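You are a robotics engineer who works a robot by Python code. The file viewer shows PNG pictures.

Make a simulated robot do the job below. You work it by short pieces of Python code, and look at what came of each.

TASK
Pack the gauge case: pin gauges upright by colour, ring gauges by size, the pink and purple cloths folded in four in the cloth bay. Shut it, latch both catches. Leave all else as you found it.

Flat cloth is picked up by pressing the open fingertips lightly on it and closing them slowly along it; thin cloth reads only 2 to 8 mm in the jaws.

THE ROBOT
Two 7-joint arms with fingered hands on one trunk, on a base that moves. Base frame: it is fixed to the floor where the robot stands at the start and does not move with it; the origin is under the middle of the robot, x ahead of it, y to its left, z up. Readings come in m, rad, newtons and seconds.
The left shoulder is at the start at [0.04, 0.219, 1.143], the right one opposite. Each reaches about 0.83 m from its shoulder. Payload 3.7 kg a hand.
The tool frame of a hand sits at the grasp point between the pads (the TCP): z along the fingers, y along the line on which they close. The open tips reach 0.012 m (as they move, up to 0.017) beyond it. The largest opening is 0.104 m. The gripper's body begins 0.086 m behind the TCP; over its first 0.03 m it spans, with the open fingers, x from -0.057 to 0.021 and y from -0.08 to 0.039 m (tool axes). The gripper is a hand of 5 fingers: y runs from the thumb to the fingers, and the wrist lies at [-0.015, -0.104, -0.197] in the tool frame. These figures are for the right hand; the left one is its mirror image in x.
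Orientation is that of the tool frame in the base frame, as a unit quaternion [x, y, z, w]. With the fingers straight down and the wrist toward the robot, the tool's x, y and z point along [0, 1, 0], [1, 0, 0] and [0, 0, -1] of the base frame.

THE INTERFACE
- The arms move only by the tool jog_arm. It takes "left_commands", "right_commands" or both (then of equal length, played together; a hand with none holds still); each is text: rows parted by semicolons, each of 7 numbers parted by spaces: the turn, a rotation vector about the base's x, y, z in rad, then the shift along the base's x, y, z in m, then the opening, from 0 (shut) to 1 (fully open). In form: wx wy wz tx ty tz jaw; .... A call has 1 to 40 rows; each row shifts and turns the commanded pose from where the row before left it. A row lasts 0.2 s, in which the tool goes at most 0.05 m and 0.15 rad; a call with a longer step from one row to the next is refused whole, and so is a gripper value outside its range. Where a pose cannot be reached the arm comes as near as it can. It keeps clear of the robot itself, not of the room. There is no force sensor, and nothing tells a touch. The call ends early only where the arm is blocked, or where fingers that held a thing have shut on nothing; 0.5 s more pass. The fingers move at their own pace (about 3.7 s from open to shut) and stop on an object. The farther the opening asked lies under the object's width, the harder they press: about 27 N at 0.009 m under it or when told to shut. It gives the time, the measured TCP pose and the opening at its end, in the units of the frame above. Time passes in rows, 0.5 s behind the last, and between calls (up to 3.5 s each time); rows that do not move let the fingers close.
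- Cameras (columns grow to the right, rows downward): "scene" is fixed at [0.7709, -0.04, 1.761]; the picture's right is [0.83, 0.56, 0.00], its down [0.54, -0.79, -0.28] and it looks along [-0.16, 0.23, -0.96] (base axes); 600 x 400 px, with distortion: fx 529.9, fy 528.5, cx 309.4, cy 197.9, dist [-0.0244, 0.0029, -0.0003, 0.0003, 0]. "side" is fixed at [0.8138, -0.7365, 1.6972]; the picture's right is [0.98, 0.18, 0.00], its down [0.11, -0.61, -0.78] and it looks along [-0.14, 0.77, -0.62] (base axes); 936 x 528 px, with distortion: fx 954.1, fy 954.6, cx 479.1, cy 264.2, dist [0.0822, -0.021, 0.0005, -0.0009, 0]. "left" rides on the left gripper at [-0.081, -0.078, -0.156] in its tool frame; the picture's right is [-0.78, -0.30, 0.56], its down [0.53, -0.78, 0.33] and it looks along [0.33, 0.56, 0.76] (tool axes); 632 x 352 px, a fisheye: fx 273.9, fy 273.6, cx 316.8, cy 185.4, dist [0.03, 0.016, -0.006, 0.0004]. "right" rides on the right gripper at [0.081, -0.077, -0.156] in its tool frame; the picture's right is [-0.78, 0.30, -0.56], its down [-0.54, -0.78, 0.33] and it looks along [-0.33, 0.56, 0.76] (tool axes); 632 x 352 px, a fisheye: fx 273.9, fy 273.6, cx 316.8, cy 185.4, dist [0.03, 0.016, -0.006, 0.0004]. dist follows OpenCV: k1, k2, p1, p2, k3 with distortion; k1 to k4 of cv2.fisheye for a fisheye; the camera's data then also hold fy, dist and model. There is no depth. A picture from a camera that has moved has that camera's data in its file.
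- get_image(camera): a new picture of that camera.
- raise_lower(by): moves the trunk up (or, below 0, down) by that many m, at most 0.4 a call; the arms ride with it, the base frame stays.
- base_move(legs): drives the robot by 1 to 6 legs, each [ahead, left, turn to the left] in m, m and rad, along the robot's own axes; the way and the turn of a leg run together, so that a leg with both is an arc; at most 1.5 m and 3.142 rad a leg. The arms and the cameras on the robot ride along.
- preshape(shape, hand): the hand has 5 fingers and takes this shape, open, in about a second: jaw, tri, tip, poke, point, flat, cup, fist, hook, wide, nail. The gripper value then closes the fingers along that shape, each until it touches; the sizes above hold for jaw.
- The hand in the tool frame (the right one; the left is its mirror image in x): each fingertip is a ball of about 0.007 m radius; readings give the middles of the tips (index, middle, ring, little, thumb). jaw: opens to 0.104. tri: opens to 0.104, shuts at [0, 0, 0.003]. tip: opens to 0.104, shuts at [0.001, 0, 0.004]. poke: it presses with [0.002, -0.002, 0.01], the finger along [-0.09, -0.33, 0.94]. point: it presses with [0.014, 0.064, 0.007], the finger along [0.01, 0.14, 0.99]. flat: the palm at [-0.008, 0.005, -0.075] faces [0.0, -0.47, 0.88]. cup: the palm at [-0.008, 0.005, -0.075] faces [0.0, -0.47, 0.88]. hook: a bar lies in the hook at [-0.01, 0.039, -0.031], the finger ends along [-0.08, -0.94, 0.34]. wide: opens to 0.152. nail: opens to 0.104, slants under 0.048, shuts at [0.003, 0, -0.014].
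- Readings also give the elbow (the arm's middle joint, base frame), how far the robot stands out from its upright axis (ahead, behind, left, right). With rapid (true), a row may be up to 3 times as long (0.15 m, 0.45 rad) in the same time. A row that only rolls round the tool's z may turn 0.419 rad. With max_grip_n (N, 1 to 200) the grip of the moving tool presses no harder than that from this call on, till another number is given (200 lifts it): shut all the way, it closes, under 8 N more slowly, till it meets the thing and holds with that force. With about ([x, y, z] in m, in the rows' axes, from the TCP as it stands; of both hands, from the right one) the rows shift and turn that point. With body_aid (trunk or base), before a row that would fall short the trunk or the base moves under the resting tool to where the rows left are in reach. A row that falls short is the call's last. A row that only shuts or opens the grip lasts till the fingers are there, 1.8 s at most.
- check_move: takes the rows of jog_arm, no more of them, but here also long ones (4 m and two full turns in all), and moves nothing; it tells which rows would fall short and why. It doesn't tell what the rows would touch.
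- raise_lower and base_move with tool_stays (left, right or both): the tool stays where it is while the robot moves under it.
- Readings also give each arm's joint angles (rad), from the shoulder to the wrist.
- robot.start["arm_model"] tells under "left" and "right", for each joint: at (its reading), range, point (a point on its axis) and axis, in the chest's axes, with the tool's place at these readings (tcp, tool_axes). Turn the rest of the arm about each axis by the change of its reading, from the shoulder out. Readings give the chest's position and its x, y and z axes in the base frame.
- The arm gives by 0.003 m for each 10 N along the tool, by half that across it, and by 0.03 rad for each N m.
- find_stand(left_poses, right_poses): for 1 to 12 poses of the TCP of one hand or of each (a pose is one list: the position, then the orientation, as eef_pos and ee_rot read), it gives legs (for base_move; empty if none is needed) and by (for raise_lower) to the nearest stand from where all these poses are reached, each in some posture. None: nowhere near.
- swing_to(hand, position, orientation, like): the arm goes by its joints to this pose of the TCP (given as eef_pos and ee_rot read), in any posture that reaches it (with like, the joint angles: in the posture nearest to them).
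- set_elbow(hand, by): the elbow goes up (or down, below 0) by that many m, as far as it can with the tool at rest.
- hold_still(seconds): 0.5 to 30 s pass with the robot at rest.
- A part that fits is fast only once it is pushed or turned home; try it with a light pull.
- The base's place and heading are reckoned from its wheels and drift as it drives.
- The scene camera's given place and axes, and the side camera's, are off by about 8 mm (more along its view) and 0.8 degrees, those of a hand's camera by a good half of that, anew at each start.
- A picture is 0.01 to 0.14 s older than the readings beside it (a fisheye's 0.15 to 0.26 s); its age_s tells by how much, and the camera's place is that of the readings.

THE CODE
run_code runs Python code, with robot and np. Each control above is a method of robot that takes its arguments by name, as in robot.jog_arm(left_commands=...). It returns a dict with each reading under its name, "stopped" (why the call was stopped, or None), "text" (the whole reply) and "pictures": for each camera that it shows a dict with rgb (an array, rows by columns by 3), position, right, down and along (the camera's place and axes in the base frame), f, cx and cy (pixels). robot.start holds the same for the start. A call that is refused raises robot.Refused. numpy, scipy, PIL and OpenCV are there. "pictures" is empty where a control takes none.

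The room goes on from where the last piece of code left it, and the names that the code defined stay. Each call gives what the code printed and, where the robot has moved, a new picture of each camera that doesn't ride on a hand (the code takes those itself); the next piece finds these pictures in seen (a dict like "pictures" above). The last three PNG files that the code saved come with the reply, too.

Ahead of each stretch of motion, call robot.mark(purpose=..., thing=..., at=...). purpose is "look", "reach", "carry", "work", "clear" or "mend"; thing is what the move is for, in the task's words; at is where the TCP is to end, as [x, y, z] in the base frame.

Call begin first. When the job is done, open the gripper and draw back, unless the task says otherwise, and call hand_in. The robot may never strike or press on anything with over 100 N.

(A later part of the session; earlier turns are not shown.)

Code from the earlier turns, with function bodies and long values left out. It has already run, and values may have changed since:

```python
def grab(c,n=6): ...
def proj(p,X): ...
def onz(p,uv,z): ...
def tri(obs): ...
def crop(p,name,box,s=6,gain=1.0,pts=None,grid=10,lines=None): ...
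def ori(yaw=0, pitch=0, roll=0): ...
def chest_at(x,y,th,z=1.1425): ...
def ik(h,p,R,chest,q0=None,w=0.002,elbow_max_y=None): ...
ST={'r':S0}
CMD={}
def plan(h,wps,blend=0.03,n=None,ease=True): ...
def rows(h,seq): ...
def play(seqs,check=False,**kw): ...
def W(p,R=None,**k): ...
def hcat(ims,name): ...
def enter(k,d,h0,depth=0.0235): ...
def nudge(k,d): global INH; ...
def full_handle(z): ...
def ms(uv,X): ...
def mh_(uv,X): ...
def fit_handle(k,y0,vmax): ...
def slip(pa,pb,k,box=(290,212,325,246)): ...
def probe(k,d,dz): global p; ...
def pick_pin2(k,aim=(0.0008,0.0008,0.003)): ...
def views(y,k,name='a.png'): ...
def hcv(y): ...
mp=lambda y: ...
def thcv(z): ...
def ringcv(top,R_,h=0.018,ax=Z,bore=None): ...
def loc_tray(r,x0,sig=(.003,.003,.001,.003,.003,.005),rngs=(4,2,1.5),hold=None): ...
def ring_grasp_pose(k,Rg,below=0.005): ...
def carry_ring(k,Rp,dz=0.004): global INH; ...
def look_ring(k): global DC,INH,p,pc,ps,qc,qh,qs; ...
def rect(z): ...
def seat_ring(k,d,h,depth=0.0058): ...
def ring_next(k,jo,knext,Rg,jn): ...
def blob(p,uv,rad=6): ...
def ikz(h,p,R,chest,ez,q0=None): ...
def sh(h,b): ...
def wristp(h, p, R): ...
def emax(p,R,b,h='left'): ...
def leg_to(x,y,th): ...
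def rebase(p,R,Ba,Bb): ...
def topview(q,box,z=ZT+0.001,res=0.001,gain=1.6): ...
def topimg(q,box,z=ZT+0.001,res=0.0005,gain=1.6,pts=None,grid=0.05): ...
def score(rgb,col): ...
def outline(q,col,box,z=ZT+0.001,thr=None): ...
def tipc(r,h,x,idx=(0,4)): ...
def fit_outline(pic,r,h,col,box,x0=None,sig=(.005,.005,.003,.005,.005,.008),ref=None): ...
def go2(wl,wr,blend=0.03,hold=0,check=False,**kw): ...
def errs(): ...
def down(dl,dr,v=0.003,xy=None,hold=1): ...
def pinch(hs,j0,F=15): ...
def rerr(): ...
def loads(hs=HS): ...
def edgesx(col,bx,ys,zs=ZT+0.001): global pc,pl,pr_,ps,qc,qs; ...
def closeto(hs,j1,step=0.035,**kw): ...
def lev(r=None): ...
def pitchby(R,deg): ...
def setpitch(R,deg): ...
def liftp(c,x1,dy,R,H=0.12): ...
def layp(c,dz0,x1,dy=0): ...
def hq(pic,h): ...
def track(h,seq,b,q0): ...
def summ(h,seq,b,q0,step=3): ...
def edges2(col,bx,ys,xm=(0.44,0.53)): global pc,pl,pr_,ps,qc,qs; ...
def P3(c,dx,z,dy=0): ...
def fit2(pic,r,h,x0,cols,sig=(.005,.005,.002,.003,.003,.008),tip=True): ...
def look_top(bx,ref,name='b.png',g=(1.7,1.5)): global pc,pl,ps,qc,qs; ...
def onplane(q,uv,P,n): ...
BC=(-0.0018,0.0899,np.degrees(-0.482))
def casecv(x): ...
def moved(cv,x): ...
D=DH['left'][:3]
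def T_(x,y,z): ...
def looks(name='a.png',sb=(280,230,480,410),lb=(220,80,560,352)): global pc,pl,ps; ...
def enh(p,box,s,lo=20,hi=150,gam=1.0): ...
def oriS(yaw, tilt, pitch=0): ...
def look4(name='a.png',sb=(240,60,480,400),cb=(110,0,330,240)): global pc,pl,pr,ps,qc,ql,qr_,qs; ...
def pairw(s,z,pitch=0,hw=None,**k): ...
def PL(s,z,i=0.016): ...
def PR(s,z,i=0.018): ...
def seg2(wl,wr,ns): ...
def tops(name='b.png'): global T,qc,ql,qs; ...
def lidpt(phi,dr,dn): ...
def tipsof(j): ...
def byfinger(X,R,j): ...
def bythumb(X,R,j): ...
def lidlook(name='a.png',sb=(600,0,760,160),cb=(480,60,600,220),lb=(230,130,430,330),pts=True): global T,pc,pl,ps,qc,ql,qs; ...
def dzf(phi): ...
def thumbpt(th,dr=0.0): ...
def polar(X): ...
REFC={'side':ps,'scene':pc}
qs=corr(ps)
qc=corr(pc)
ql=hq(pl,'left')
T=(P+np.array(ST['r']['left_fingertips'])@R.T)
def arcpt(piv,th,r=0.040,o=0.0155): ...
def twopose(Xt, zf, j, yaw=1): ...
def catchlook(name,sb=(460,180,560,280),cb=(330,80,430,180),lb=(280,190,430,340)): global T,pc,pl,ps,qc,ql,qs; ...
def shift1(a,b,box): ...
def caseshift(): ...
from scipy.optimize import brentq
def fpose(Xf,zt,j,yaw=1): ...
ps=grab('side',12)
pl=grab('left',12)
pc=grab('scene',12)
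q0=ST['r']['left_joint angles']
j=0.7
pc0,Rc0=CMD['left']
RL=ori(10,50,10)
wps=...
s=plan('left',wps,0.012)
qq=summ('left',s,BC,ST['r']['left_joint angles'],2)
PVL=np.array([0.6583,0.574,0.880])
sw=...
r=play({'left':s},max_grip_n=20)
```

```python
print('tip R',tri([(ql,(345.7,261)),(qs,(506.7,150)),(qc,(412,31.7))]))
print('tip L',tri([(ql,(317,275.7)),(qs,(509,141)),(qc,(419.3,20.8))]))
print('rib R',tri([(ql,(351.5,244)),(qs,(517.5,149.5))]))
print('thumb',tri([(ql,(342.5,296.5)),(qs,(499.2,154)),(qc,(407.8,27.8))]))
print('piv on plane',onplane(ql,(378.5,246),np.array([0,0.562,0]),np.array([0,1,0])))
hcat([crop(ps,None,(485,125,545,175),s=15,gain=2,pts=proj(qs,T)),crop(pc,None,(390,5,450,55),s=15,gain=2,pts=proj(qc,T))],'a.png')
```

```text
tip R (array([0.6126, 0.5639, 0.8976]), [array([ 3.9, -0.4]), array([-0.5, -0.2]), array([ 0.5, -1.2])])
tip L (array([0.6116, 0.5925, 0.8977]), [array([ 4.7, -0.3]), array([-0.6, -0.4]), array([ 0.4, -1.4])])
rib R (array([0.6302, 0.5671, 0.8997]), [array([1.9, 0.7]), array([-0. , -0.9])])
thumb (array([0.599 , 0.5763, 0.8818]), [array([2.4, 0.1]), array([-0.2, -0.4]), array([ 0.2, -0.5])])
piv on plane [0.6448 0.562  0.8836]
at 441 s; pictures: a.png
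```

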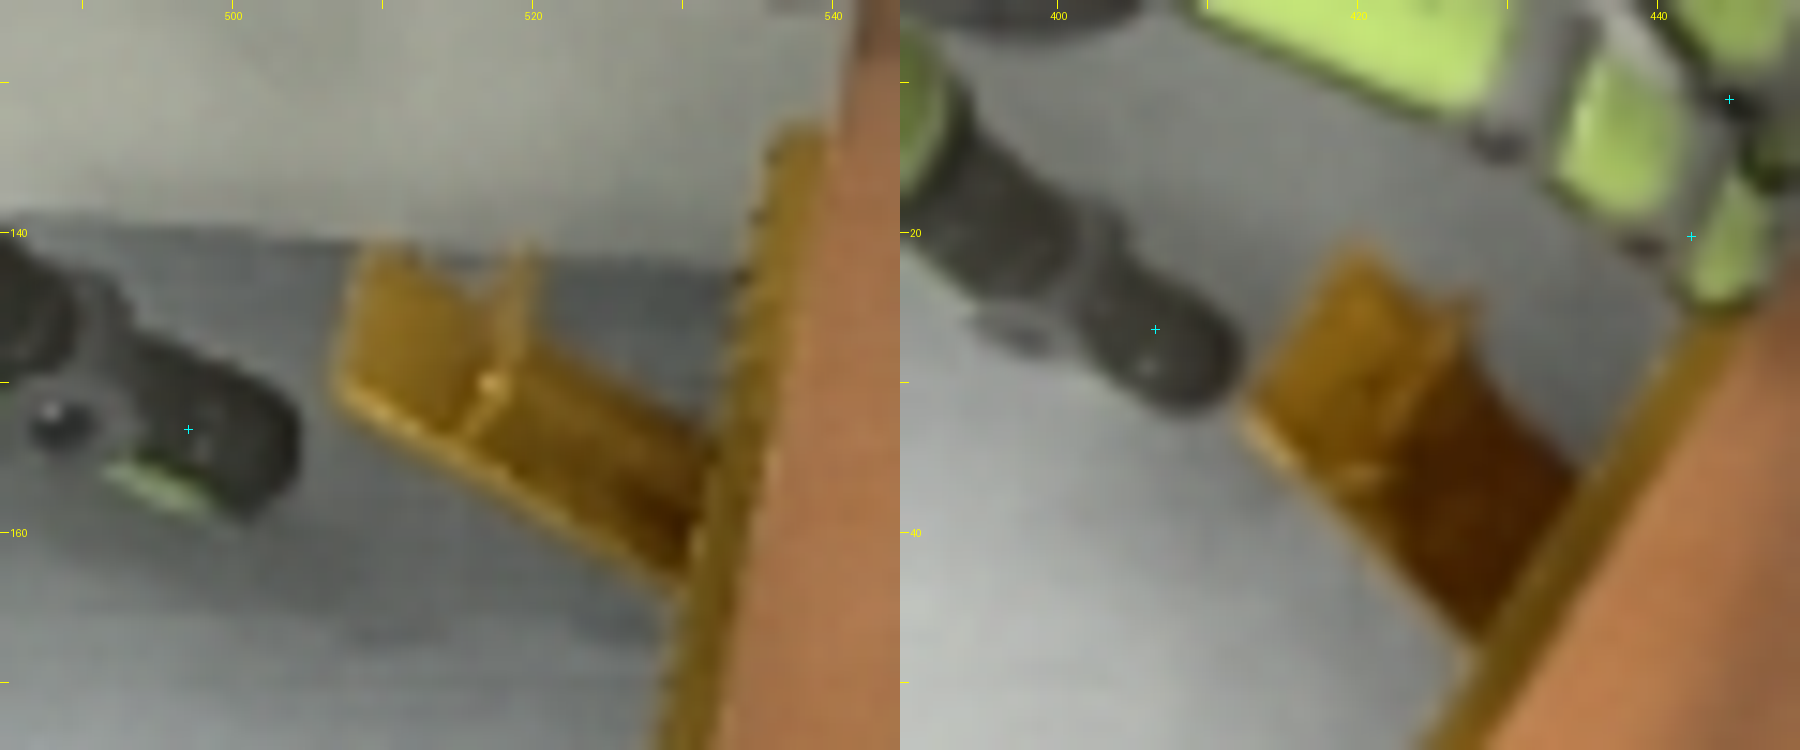

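```python
j=0.7
PVL=np.array([0.6557,0.575,0.879])
def tp(Xt,zf,j,yaw,ro):
    f,t=tipsof(j); d=f-t
    p=brentq(lambda p:(ori(yaw,p,ro)@d)[2]-(zf-Xt[2]),-10,60); return p
Xa=np.array([0.6300,0.575,0.914]); Xb=np.array([0.6328,0.575,0.9158])
pts=[(np.array([0.611,0.575,0.8828]),50,10,0.012,0.07),(arcpt(PVL,36),47,10,0.012,0.07),(arcpt(PVL,46),41,10,0.012,0.07),(arcpt(PVL,57),33,9,0.012,0.07),(arcpt(PVL,68),25,8,0.012,0.07),
     (Xa,tp(Xa,0.9445,j,10,7),7,0.008,0.05),(Xb,tp(Xb,0.9378,j,10,6),6,0.003,0.035)]
wps=[W(bythumb(X,ori(10,p,ro),j),ori(10,p,ro),j=j,v=v,w=w) for X,p,ro,v,w in pts]
s=plan('left',wps,0.002)
for p,R,jj in s: print(p.round(4),(p+D+R@tipsof(jj)[1]).round(4),(p+D+R@tipsof(jj)[0]).round(4),jj)
t=robot.check_move(left_commands=rows('left',s))['text']; print(t)
if 'every row is in reach' in t:
    E0=errs(); RE0=rerr()
    REF2=dict(side=ps,scene=pc)
    robot.mark(purpose='work',thing='left catch of the gauge case',at=[float(x) for x in s[-1][0]])
    r=play({'left':s},max_grip_n=60)
    loads(['left']); print(r['left_joint angles'])
    catchlook('b.png',sb=(490,100,590,200),cb=(390,0,490,100),lb=(280,190,430,340))
    hcat([crop(ps,None,(505,120,555,175),s=16,gain=2),crop(pl,None,(325,235,400,305),s=12.5,gain=2)],'a.png')
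```

```text
[0.6285 0.5836 0.9192] [0.603  0.5744 0.8829] [0.6599 0.5846 0.9503] 0.7
[0.6388 0.5843 0.9216] [0.6124 0.575  0.8859] [0.6708 0.5855 0.952 ] 0.7
[0.6439 0.5847 0.9263] [0.6152 0.575  0.8926] [0.6779 0.5862 0.9544] 0.7
[0.6479 0.5851 0.9287] [0.6169 0.575  0.8971] [0.6838 0.587  0.9543] 0.7
[0.6519 0.5855 0.93  ] [0.6188 0.575  0.9006] [0.6894 0.5876 0.9531] 0.7
[0.6559 0.5859 0.931 ] [0.621  0.575  0.9041] [0.6949 0.5882 0.9515] 0.7
[0.6602 0.5862 0.9315] [0.6236 0.575  0.9072] [0.7005 0.5887 0.9493] 0.7
[0.6645 0.5865 0.932 ] [0.6263 0.575  0.9103] [0.7059 0.5892 0.947 ] 0.7
[0.6678 0.5867 0.9324] [0.6287 0.575  0.9126] [0.7099 0.5895 0.9454] 0.7
[0.6703 0.5869 0.9322] [0.6304 0.575  0.9141] [0.7129 0.5897 0.9434] 0.7
[0.6718 0.587  0.9315] [0.6313 0.575  0.9149] [0.7148 0.5898 0.9412] 0.7
[0.6733 0.5871 0.9307] [0.6323 0.575  0.9155] [0.7166 0.59   0.9389] 0.7
[0.6741 0.5871 0.9303] [0.6328 0.575  0.9158] [0.7175 0.59   0.9378] 0.7
every row is in reach
left fingertips at the last pose, as now bent (base frame): [[0.717, 0.587, 0.937], [0.713, 0.604, 0.939], [0.648, 0.603, 0.984], [0.643, 0.612, 0.992], [0.631, 0.581, 0.916]]
t 444.0 stop None base [-0.0018, 0.0899, -0.482]
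 left [0.6737 0.588  0.9366] w 0.0711 elbow [0.2912, 0.5109, 1.2739] err [-0.4  0.9  6.3] 0.017
   left load mm [ 0.7 -0.1  5.5] tool rot mrad [-17.2   0.8  -6.7] tips [[-0.0081, 0.0441, 0.0037], [0.0089, 0.0436, 0.0033], [-0.0002, -0.0436, 0.0034]]
[-0.068, 2.035, -0.824, 1.442, 0.415, -0.129, 1.885]
tips [[0.7187, 0.5827, 0.9444], [0.7148, 0.5991, 0.9463], [0.634, 0.5763, 0.9213]]
case shift px ((4.67, 0.09, 0.82), (7.96, -0.63, 0.96), (3.27, 1.67, 0.93))
at 444 s; pictures: scene, side, b.png, a.png
```

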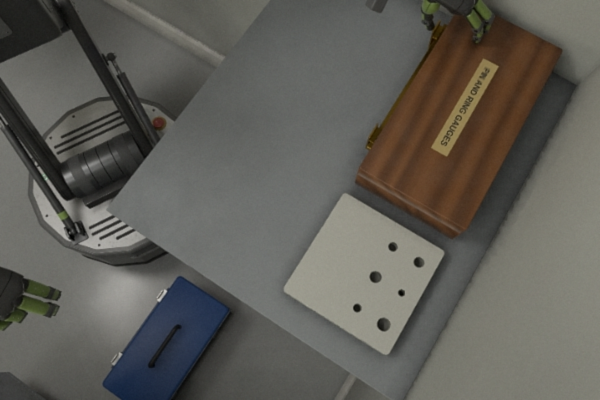

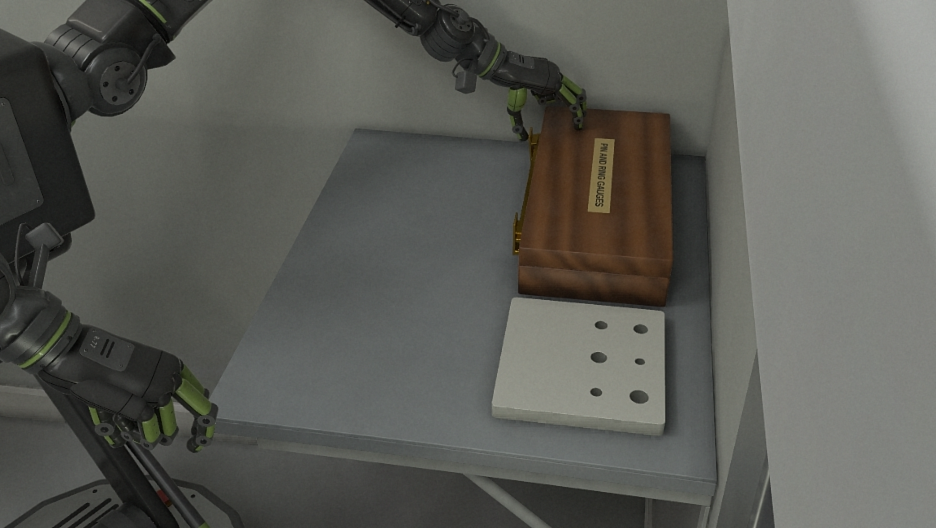

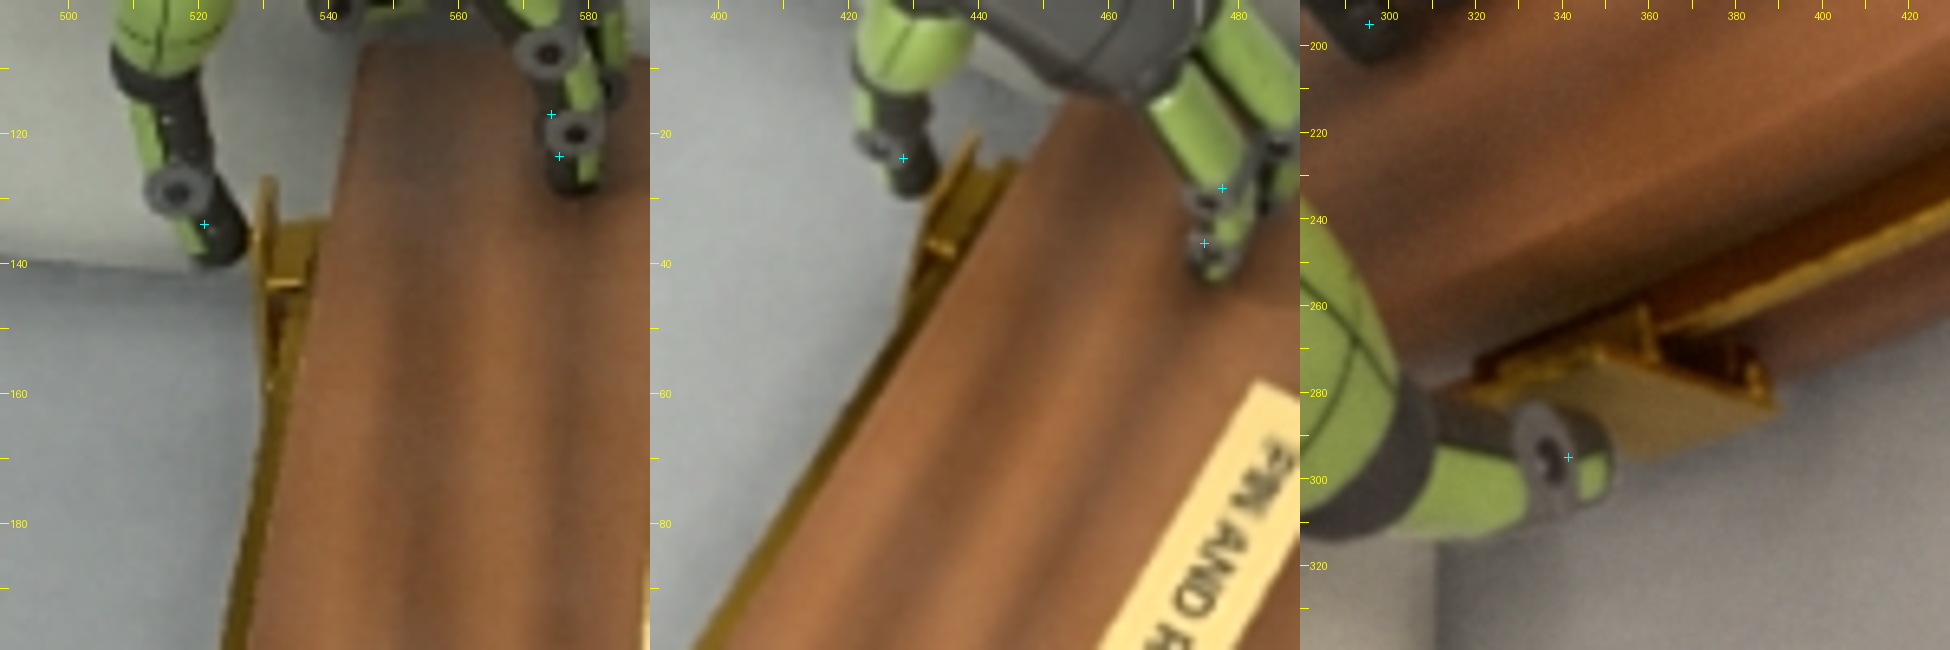

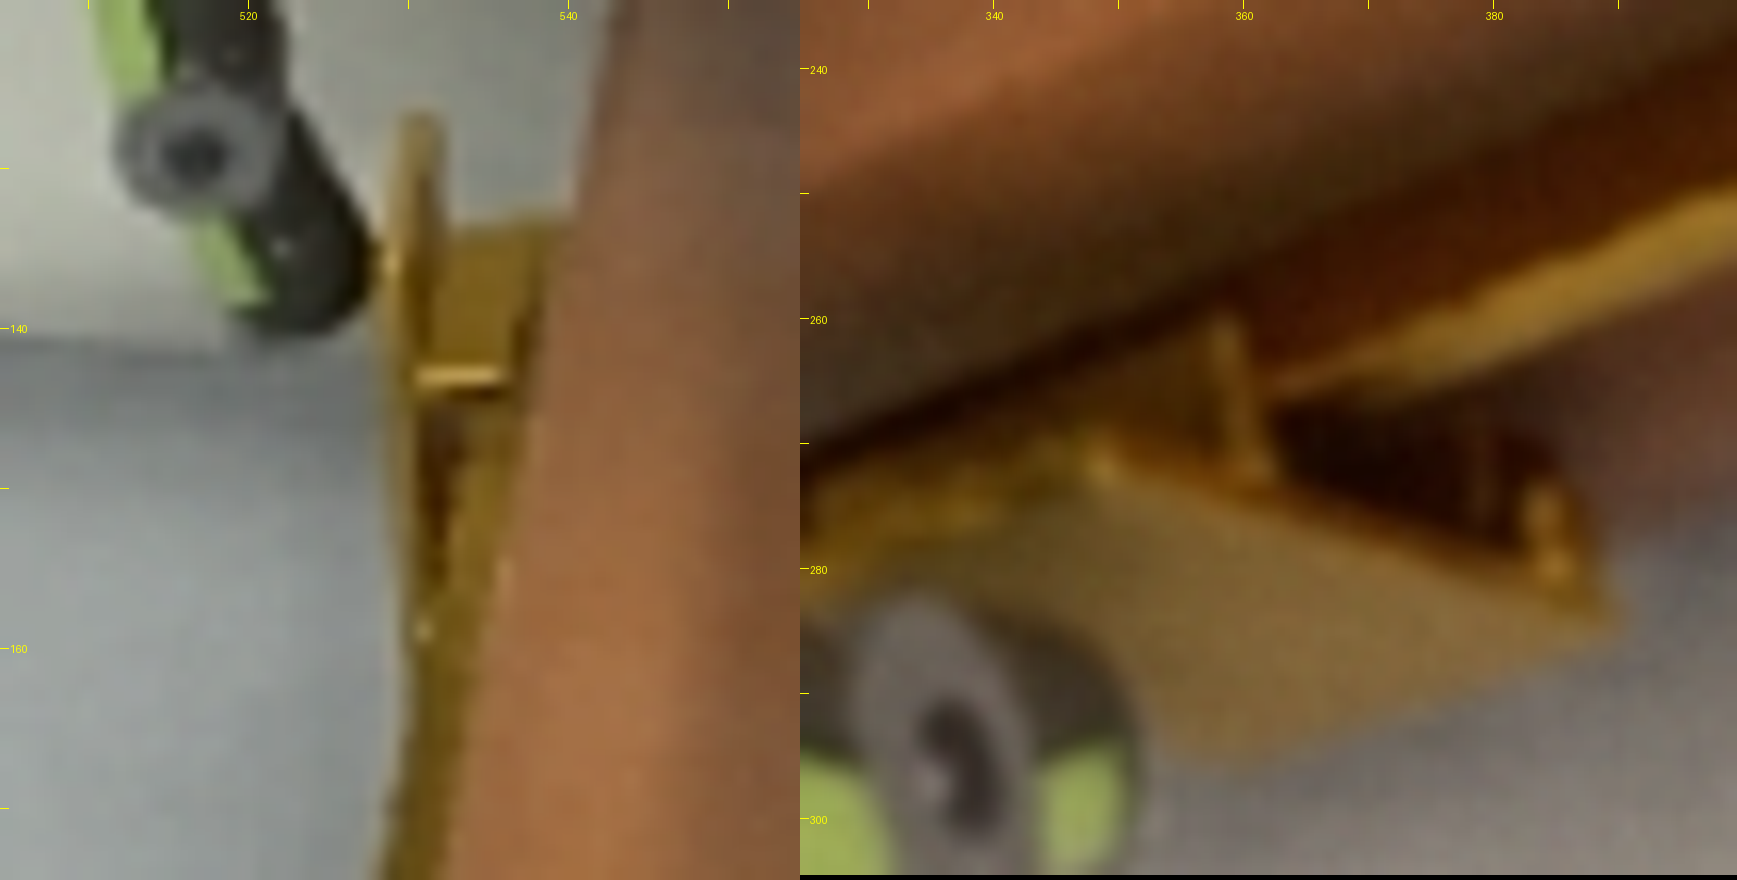

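```python
print('tip',tri([(ql,(348.5,271.5)),(qs,(529,136))]),'piv',tri([(ql,(384.5,276.5)),(qs,(532.5,159))]))
def fpose2(Xf,zt,j,yaw,ro):
    f,t=tipsof(j); d=f-t
    p=brentq(lambda p:(ori(yaw,p,ro)@d)[2]-(Xf[2]-zt),-10,60); R=ori(yaw,p,ro)
    return byfinger(Xf,R,j),R,j
XF=np.array([0.7172,0.5895,0.9368])
s=[fpose2(XF,zt,jj,10,6) for zt,jj in [(0.9152,0.662),(0.9146,0.625)]]
s+=[s[-1]]
for p,R,jj in s: print(p.round(4),(p+D+R@tipsof(jj)[1]).round(4),(p+D+R@tipsof(jj)[0]).round(4),jj)
robot.mark(purpose='work',thing='left catch of the gauge case',at=[float(x) for x in s[-1][0]])
r=play({'left':s},max_grip_n=60)
loads(['left'])
catchlook('b.png',sb=(490,100,590,200),cb=(390,0,490,100),lb=(280,190,430,340))
hcat([crop(ps,None,(505,120,555,175),s=16,gain=2),crop(pl,None,(325,235,400,305),s=12.5,gain=2)],'a.png')
```

```text
tip (array([0.6479, 0.5683, 0.9235]), [array([-0.3, -0.2]), array([-0.1,  0.1])]) piv (array([0.6546, 0.5648, 0.8839]), [array([-0.6, -0.5]), array([-0.3,  0.2])])
[0.6757 0.5869 0.9295] [0.6364 0.5751 0.9152] [0.7172 0.5895 0.9368] 0.662
[0.6777 0.5873 0.9292] [0.6405 0.5759 0.9146] [0.7172 0.5895 0.9368] 0.625
[0.6777 0.5873 0.9292] [0.6405 0.5759 0.9146] [0.7172 0.5895 0.9368] 0.625
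t 445.1 stop None base [-0.0019, 0.0899, -0.482]
 left [0.6755 0.588  0.9368] w 0.0653 elbow [0.287, 0.5162, 1.2679] err [-2.2  0.7  7.6] 0.012
   left load mm [-1.1 -0.2  6.8] tool rot mrad [-12.1   1.9  -6.6] tips [[-0.0079, 0.0398, 0.0034], [0.0093, 0.0384, 0.0032], [0.0003, -0.0417, 0.0031]]
tips [[0.7162, 0.5821, 0.9446], [0.7114, 0.5986, 0.9461], [0.6378, 0.5771, 0.9214]]
case shift px ((4.67, 0.09, 0.82), (7.95, -0.66, 0.96), (3.27, 1.68, 0.93))
at 445 s; pictures: scene, side, b.png, a.png
```

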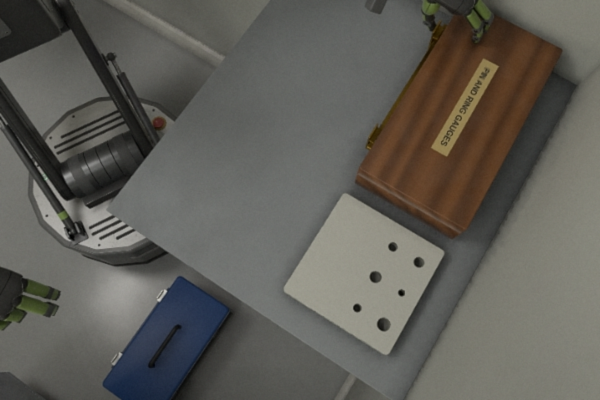

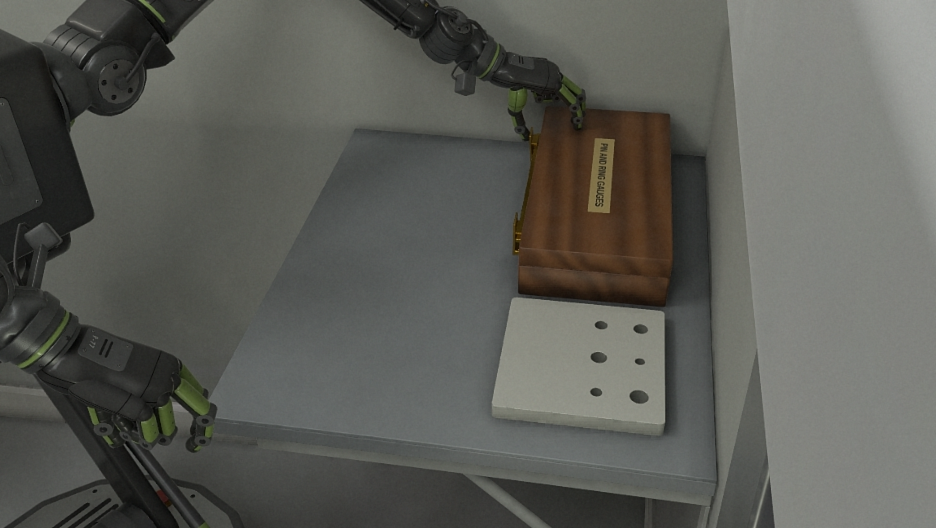

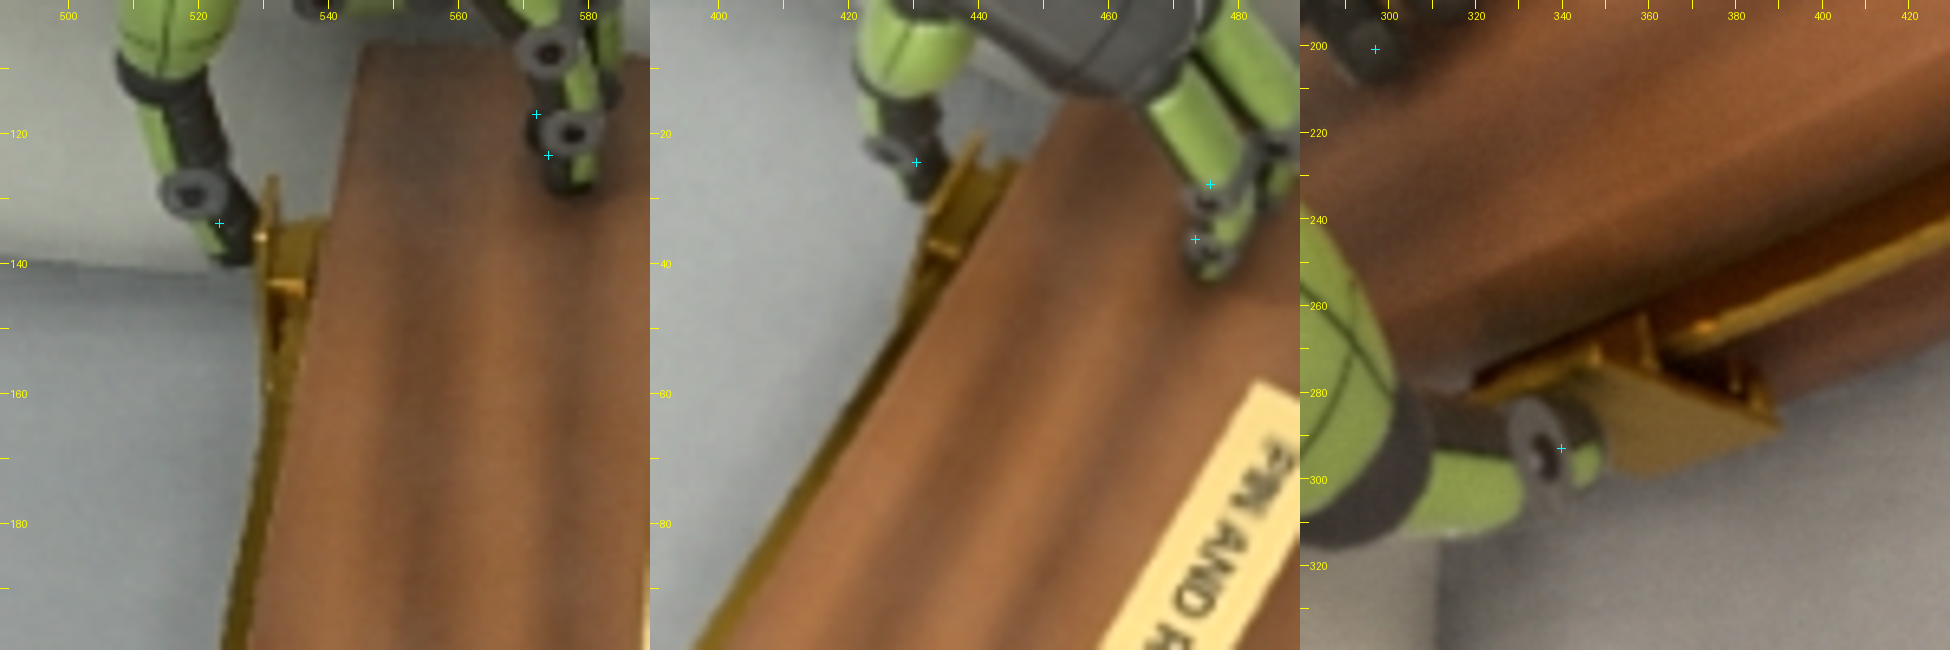

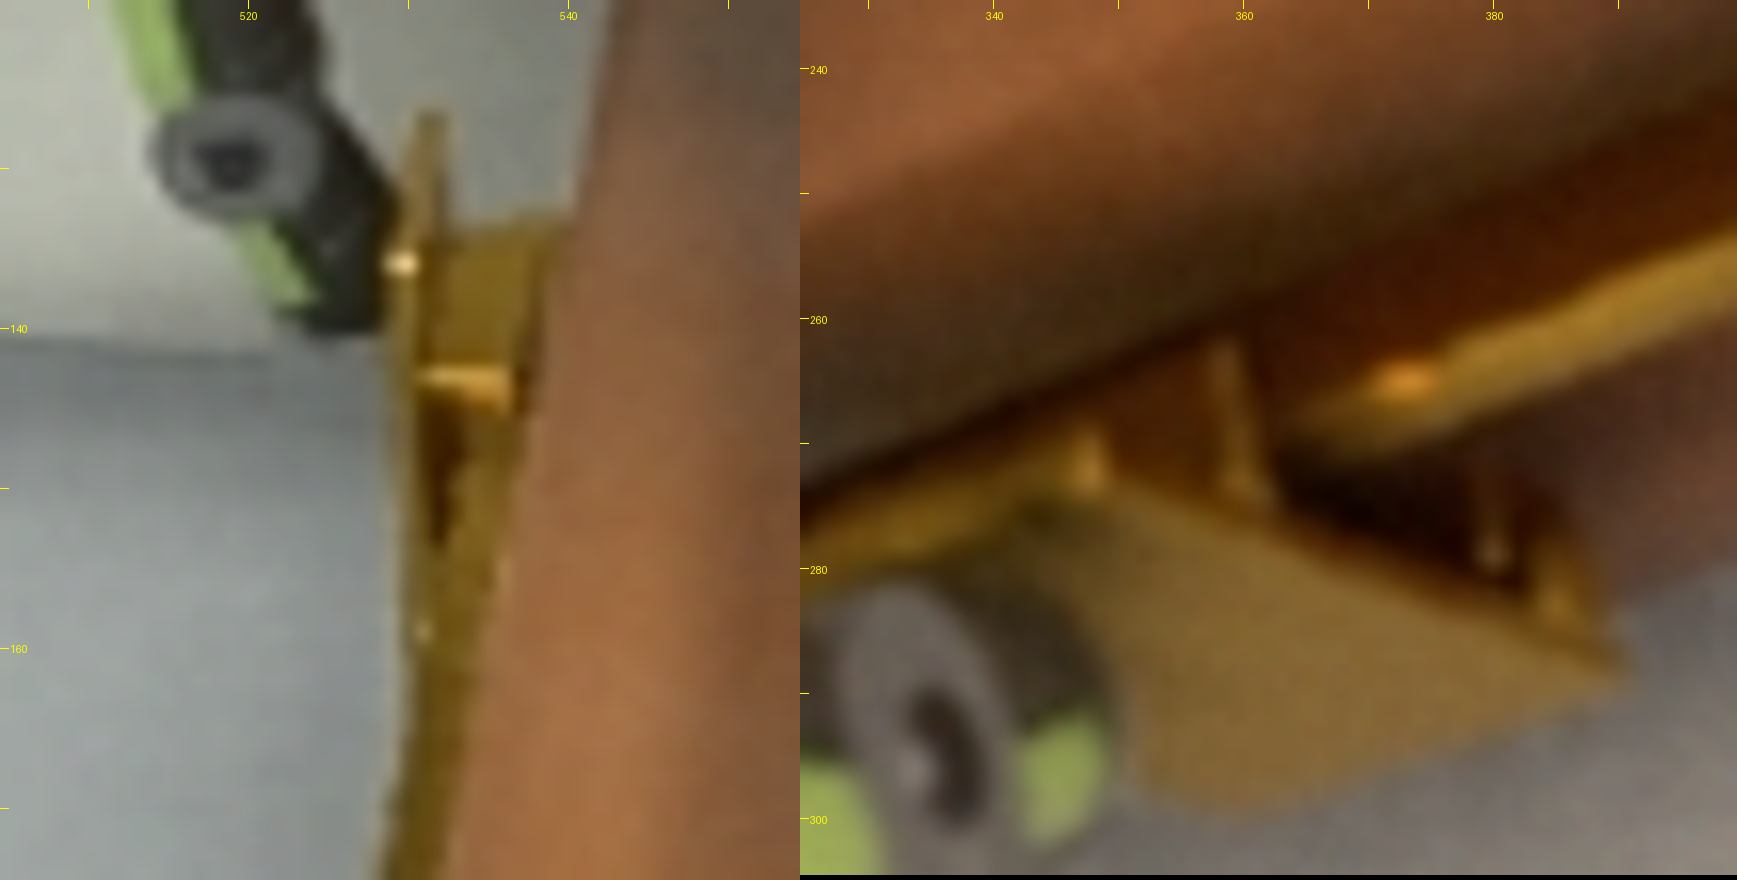

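```python
XF=np.array([0.7180,0.5890,0.9368])
s=[fpose2(XF,0.9144,0.585,10,6)]*2
for p,R,jj in s: print(p.round(4),(p+D+R@tipsof(jj)[1]).round(4),(p+D+R@tipsof(jj)[0]).round(4),jj)
robot.mark(purpose='work',thing='left catch of the gauge case',at=[float(x) for x in s[-1][0]])
r=play({'left':s},max_grip_n=60)
loads(['left'])
catchlook('b.png',sb=(490,100,590,200),cb=(390,0,490,100),lb=(280,190,430,340))
hcat([crop(ps,None,(505,120,555,175),s=16,gain=2),crop(pl,None,(325,235,400,305),s=12.5,gain=2)],'a.png')
```

```text
[0.6806 0.5872 0.9291] [0.6456 0.5761 0.9144] [0.718  0.589  0.9368] 0.585
[0.6806 0.5872 0.9291] [0.6456 0.5761 0.9144] [0.718  0.589  0.9368] 0.585
t 446.0 stop None base [-0.0019, 0.0899, -0.482]
 left [0.6775 0.5878 0.937 ] w 0.0600 elbow [0.283, 0.522, 1.261] err [-3.1  0.6  7.9] 0.017
   left load mm [-2.  -0.3  7.1] tool rot mrad [-16.3   2.8  -5.9] tips [[-0.0079, 0.0382, 0.0039], [0.0089, 0.0335, 0.0033], [0.0006, -0.0399, 0.003]]
tips [[0.7166, 0.5817, 0.9447], [0.7087, 0.5972, 0.9455], [0.6417, 0.5775, 0.9214]]
case shift px ((4.67, 0.09, 0.82), (7.92, -0.64, 0.96), (3.27, 1.68, 0.93))
at 446 s; pictures: scene, side, b.png, a.png
```

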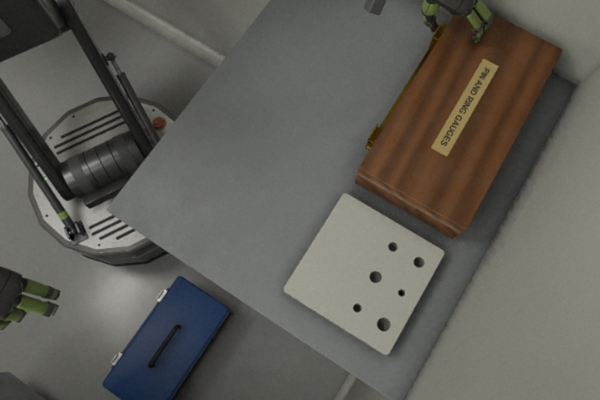

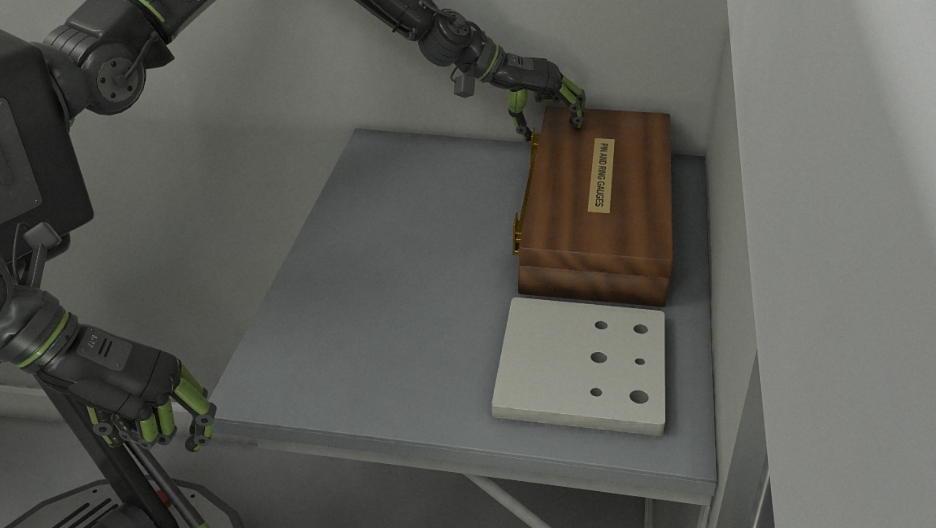

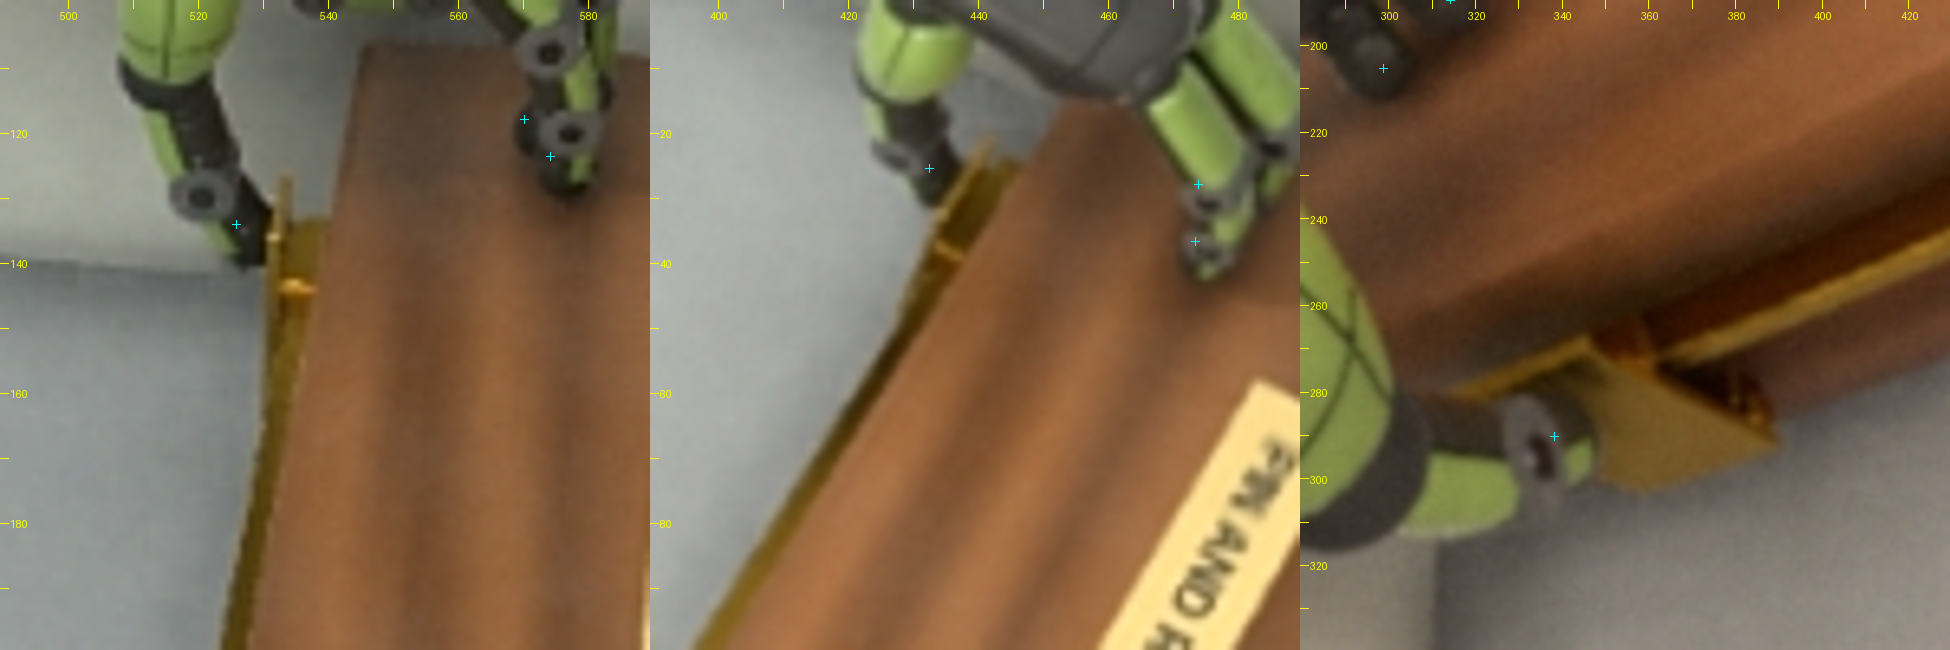

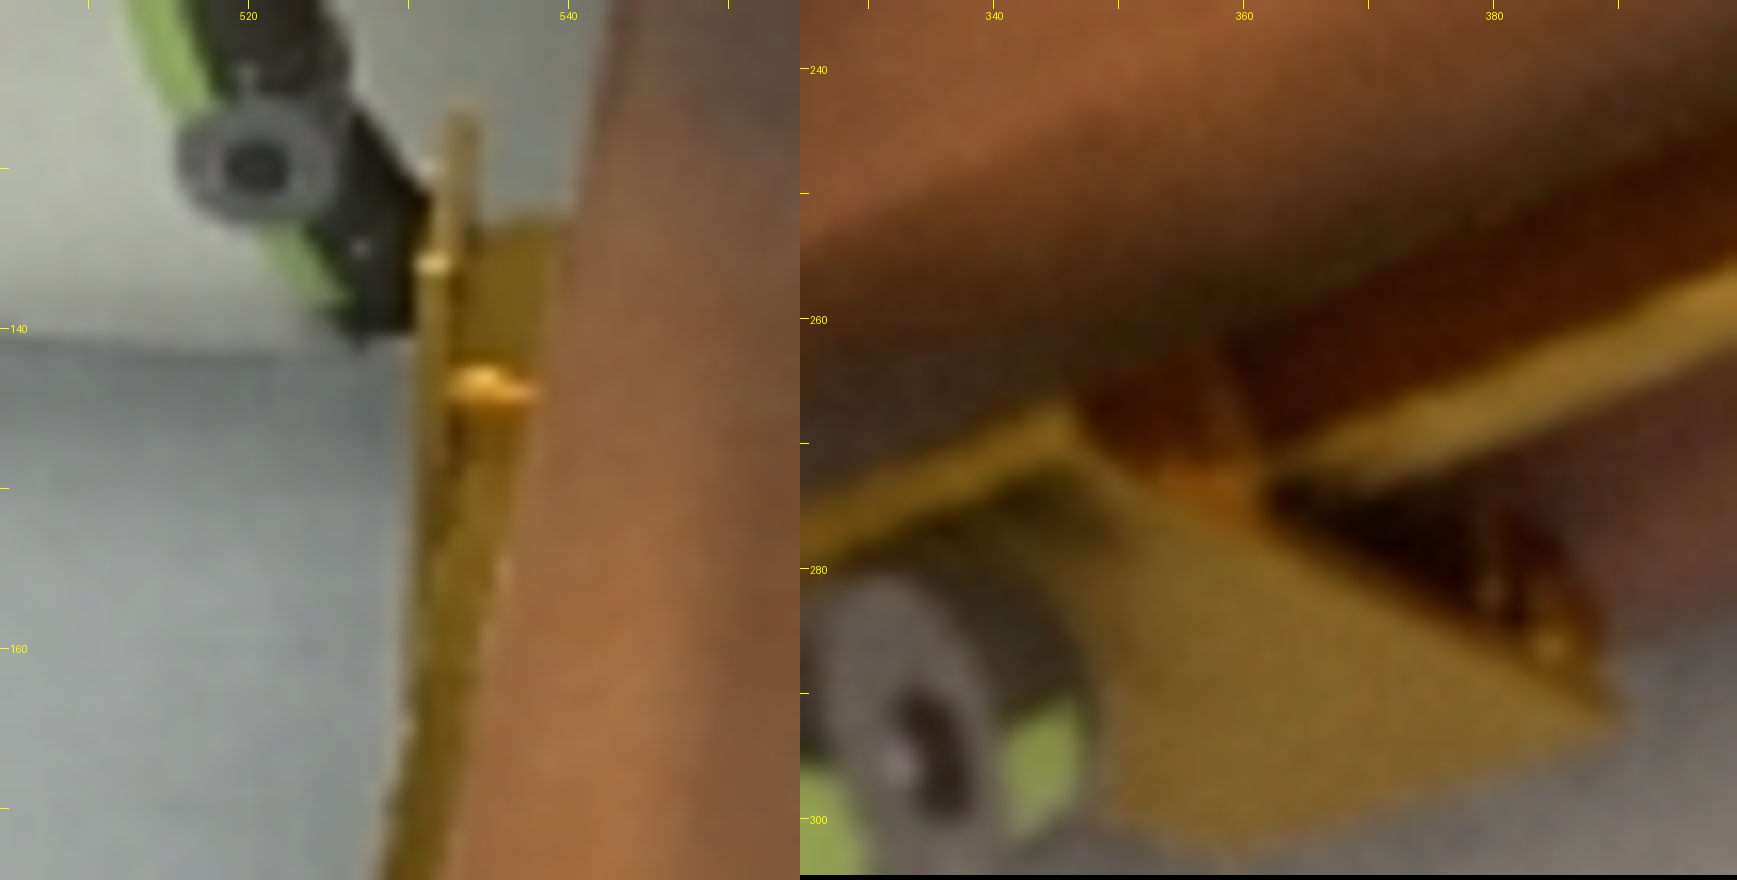

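```python
ps=grab('side',16); pc=grab('scene',16); pl=grab('left',16)
# tip corners on known planes
tR=onz(qs,(513.7,224.1),0.9277); tL=onz(qs,(531.6,136),0.9277); print(tR,tL)
# lid front top edge from the side picture
for v in (110,120,170,185,200,240):
    row=ps['rgb'][v].astype(float); u0=int(545-(v-106)*26/141)
    print(v,[ (u,row[u].astype(int).tolist()) for u in range(u0-2,u0+3)])
e1=onz(qs,(545.3,106.3),0.9335); e2=onz(qs,(519.2,247),0.9335); print(e1,e2)
d=(e1-e2)/np.linalg.norm(e1-e2); n=np.array([d[1],-d[0],0])
print('gap R',(e2-tR)@n,'gap L',(e2-tL)@n)
vl=lambda X:proj(qs,np.array([X+[0,0,0.012],X-[0,0,0.06]]))
a=crop(ps,None,(520,120,550,175),s=17,gain=2,lines=[vl(tL)]); b=crop(ps,None,(502,207,532,262),s=17,gain=2,lines=[vl(tR)])
tLh=onplane(ql,(345.8,268),np.array([0,0,0.9245]),np.array([0,0,1])); print(tLh)
c=crop(pl,None,(335,250,400,305),s=14,gain=2,lines=[proj(ql,np.array([tLh-[0,0,k] for k in np.linspace(0,0.06,7)]))])
hcat([a,b,c],'a.png')
```

```text
[0.6618 0.3238 0.9277] [0.6529 0.5622 0.9277]
110 [(542, [47, 47, 43]), (543, [47, 46, 42]), (544, [49, 46, 41]), (545, [34, 28, 21]), (546, [38, 30, 22])]
120 [(540, [59, 60, 55]), (541, [59, 59, 54]), (542, [60, 56, 49]), (543, [48, 41, 32]), (544, [46, 35, 26])]
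170 [(531, [48, 37, 9]), (532, [56, 41, 14]), (533, [67, 48, 24]), (534, [75, 51, 31]), (535, [77, 52, 32])]
185 [(528, [45, 34, 7]), (529, [46, 34, 8]), (530, [62, 46, 24]), (531, [70, 49, 30]), (532, [72, 49, 32])]
200 [(525, [49, 37, 10]), (526, [48, 35, 8]), (527, [56, 41, 18]), (528, [69, 49, 30]), (529, [68, 45, 28])]
240 [(518, [65, 46, 2]), (519, [71, 51, 12]), (520, [73, 51, 22]), (521, [70, 48, 26]), (522, [71, 48, 29])]
[0.6629 0.6497 0.9335] [0.6781 0.2658 0.9335]
gap R 0.013996562343750883 gap L 0.013439455855425003
[0.6539 0.5686 0.9245]
at 446 s; pictures: a.png
```

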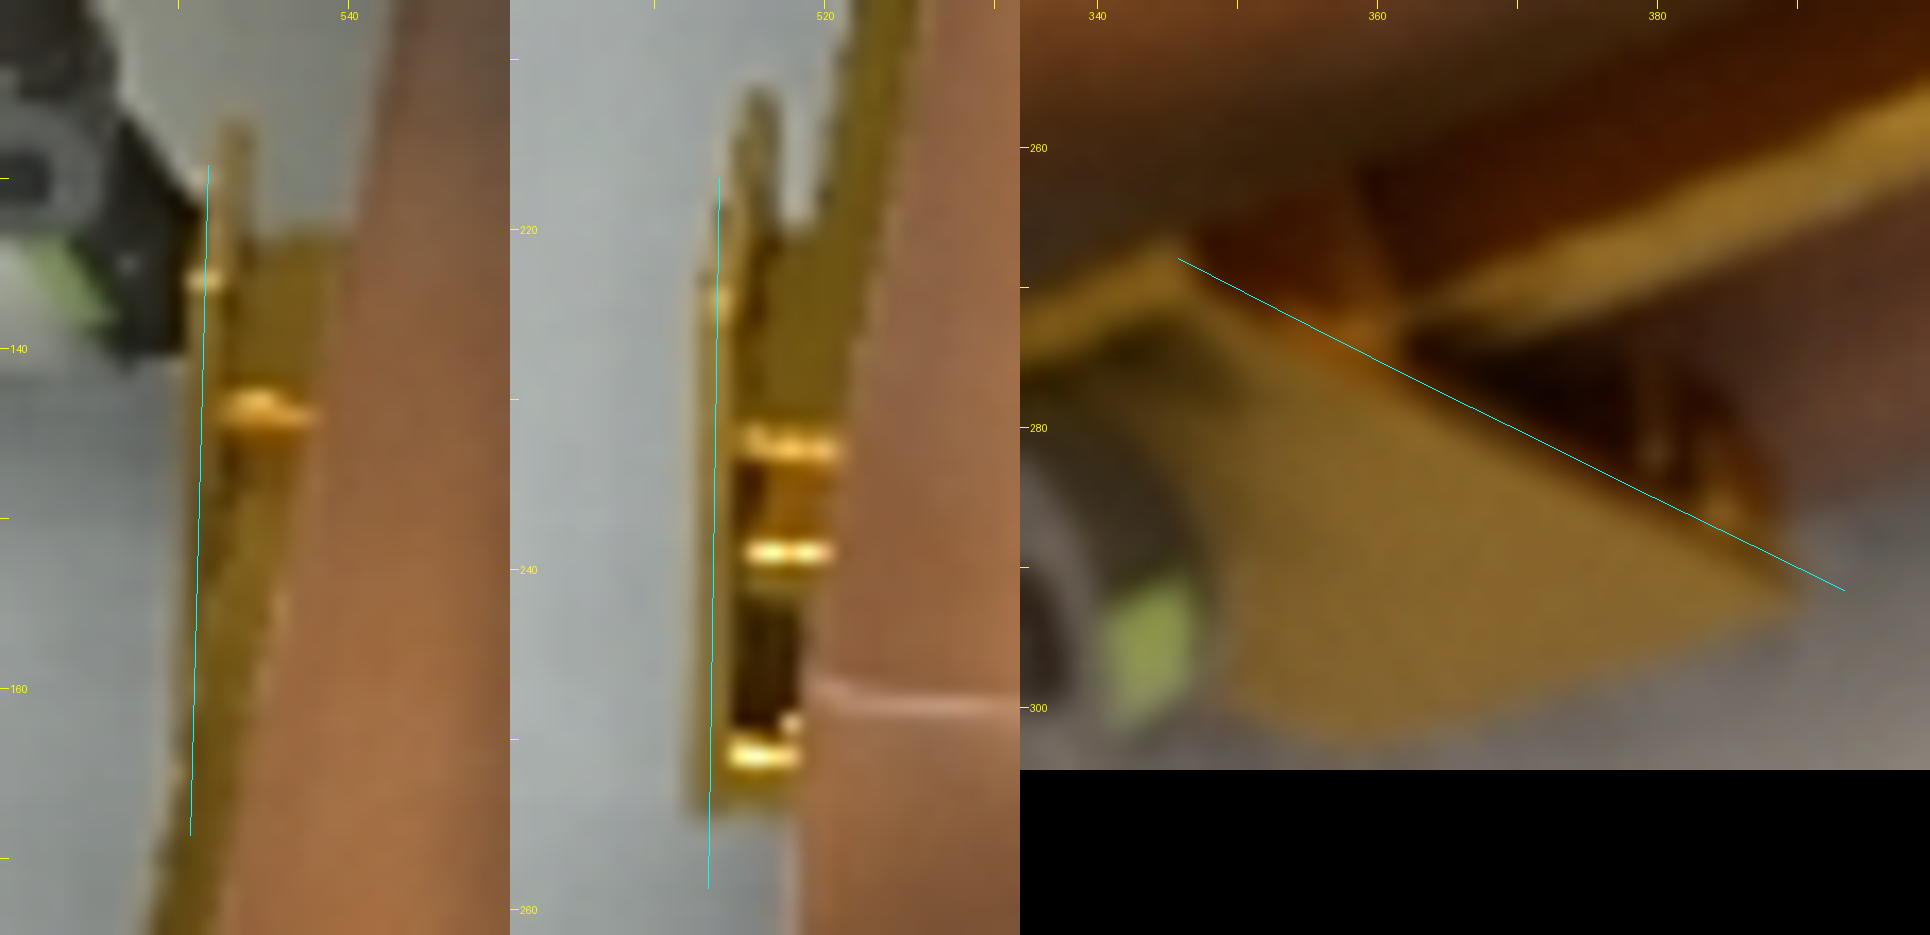

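```python
pc0,Rc0=CMD['left']
wps=[W(pc0+np.array([-0.005,-0.001,0.013]),Rc0,j=0.65,v=0.012),
     W(pc0+np.array([-0.04,-0.03,0.05]),ori(10,18,4),j=1.0,v=0.03),
     W([0.50,0.42,1.03],ori(0,15,0),j=1.0,v=0.04)]
s=plan('left',wps,0.02)
s[0]=(pc0+np.array([-0.004,-0.001,0.010]),Rc0,0.62)
for p,R,jj in s: print(p.round(4),(p+D+R@tipsof(jj)[1]).round(4),(p+D+R@tipsof(jj)[0]).round(4),jj)
summ('left',s,BC,ST['r']['left_joint angles'],2)
t=robot.check_move(left_commands=rows('left',s))['text']; print(t)
if 'every row is in reach' in t:
    robot.mark(purpose='clear',thing='gauge case',at=[float(x) for x in s[-1][0]])
    r=play({'left':s})
    ps=grab('side',16); pc=grab('scene',16); pl=grab('left',8)
    print(caseshift())
    hcat([crop(ps,None,(490,90,690,320),s=4.3,gain=1.8),crop(pc,None,(340,0,580,240),s=4.1,gain=1.8)],'a.png')
    a=crop(ps,None,(520,120,550,175),s=15,gain=2,lines=[vl(tL)]); b=crop(ps,None,(502,207,532,262),s=15,gain=2,lines=[vl(tR)])
    hcat([a,b,crop(pl,None,(150,20,500,300),s=2.9,gain=1.5,grid=20)],'b.png')
```

```text
[0.6766 0.5862 0.9391] [0.6399 0.5748 0.9238] [0.7157 0.5883 0.9474] 0.62
[0.6716 0.5828 0.9464] [0.6164 0.5682 0.9251] [0.7292 0.5882 0.9606] 1.0
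[0.6555 0.5695 0.9634] [0.6003 0.5548 0.9419] [0.7131 0.5748 0.9778] 1.0
[0.6375 0.5538 0.9789] [0.5823 0.5393 0.9574] [0.6951 0.5589 0.9934] 1.0
[0.6125 0.5297 0.9893] [0.5569 0.5169 0.9683] [0.6706 0.533  1.0032] 1.0
[0.5872 0.505  0.9984] [0.5311 0.4939 0.9781] [0.6456 0.5064 1.0118] 1.0
[0.5626 0.481  1.0074] [0.5062 0.4716 0.9875] [0.6213 0.4806 1.0201] 1.0
[0.5373 0.4563 1.0165] [0.4806 0.4487 0.9972] [0.5963 0.4541 1.0288] 1.0
[0.512  0.4317 1.0257] [0.4551 0.4258 1.0069] [0.5711 0.4275 1.0374] 1.0
[0.5  0.42 1.03] [0.443  0.4149 1.0114] [0.5592 0.4149 1.0415] 1.0
   left [0.677 0.586 0.939] [-0.05  2.02 -0.81  1.44  0.4  -0.16  1.88] e 0.0000 elb [0.285 0.516 1.267] 0.484 0.57
   left [0.655 0.569 0.963] [ 0.08  2.11 -0.9   1.58  0.4  -0.18  1.91] e 0.0000 elb [0.263 0.515 1.293] 0.457 0.576
   left [0.612 0.53  0.989] [ 0.24  2.24 -1.    1.83  0.38 -0.22  1.93] e 0.0000 elb [0.222 0.511 1.325] 0.405 0.583
   left [0.563 0.481 1.007] [ 0.36  2.38 -1.04  2.07  0.36 -0.24  1.94] e 0.0000 elb [0.179 0.502 1.351] 0.347 0.585
   left [0.512 0.432 1.026] [ 0.48  2.52 -1.05  2.28  0.52 -0.24  1.78] e 0.0001 elb [0.131 0.492 1.367] 0.291 0.584
   left [0.5  0.42 1.03] [ 0.58  2.52 -1.05  2.33  0.75 -0.28  1.52] e 0.0001 elb [0.113 0.502 1.355] 0.278 0.583
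every row is in reach
left fingertips at the last pose, as now bent (base frame): [[0.537, 0.413, 1.037], [0.532, 0.43, 1.037], [0.477, 0.446, 1.092], [0.476, 0.458, 1.097], [0.461, 0.422, 1.017]]
t 449.0 stop None base [-0.0018, 0.0899, -0.482]
 left [0.4988 0.4212 1.0311] w 0.0966 elbow [0.117, 0.4881, 1.3722] err [-1.2  1.2  1.1] 0.006
((4.65, 0.09, 0.82), (7.92, -0.62, 0.96), (3.26, 1.66, 0.93))
at 466 s; pictures: scene, side, a.png, b.png
```

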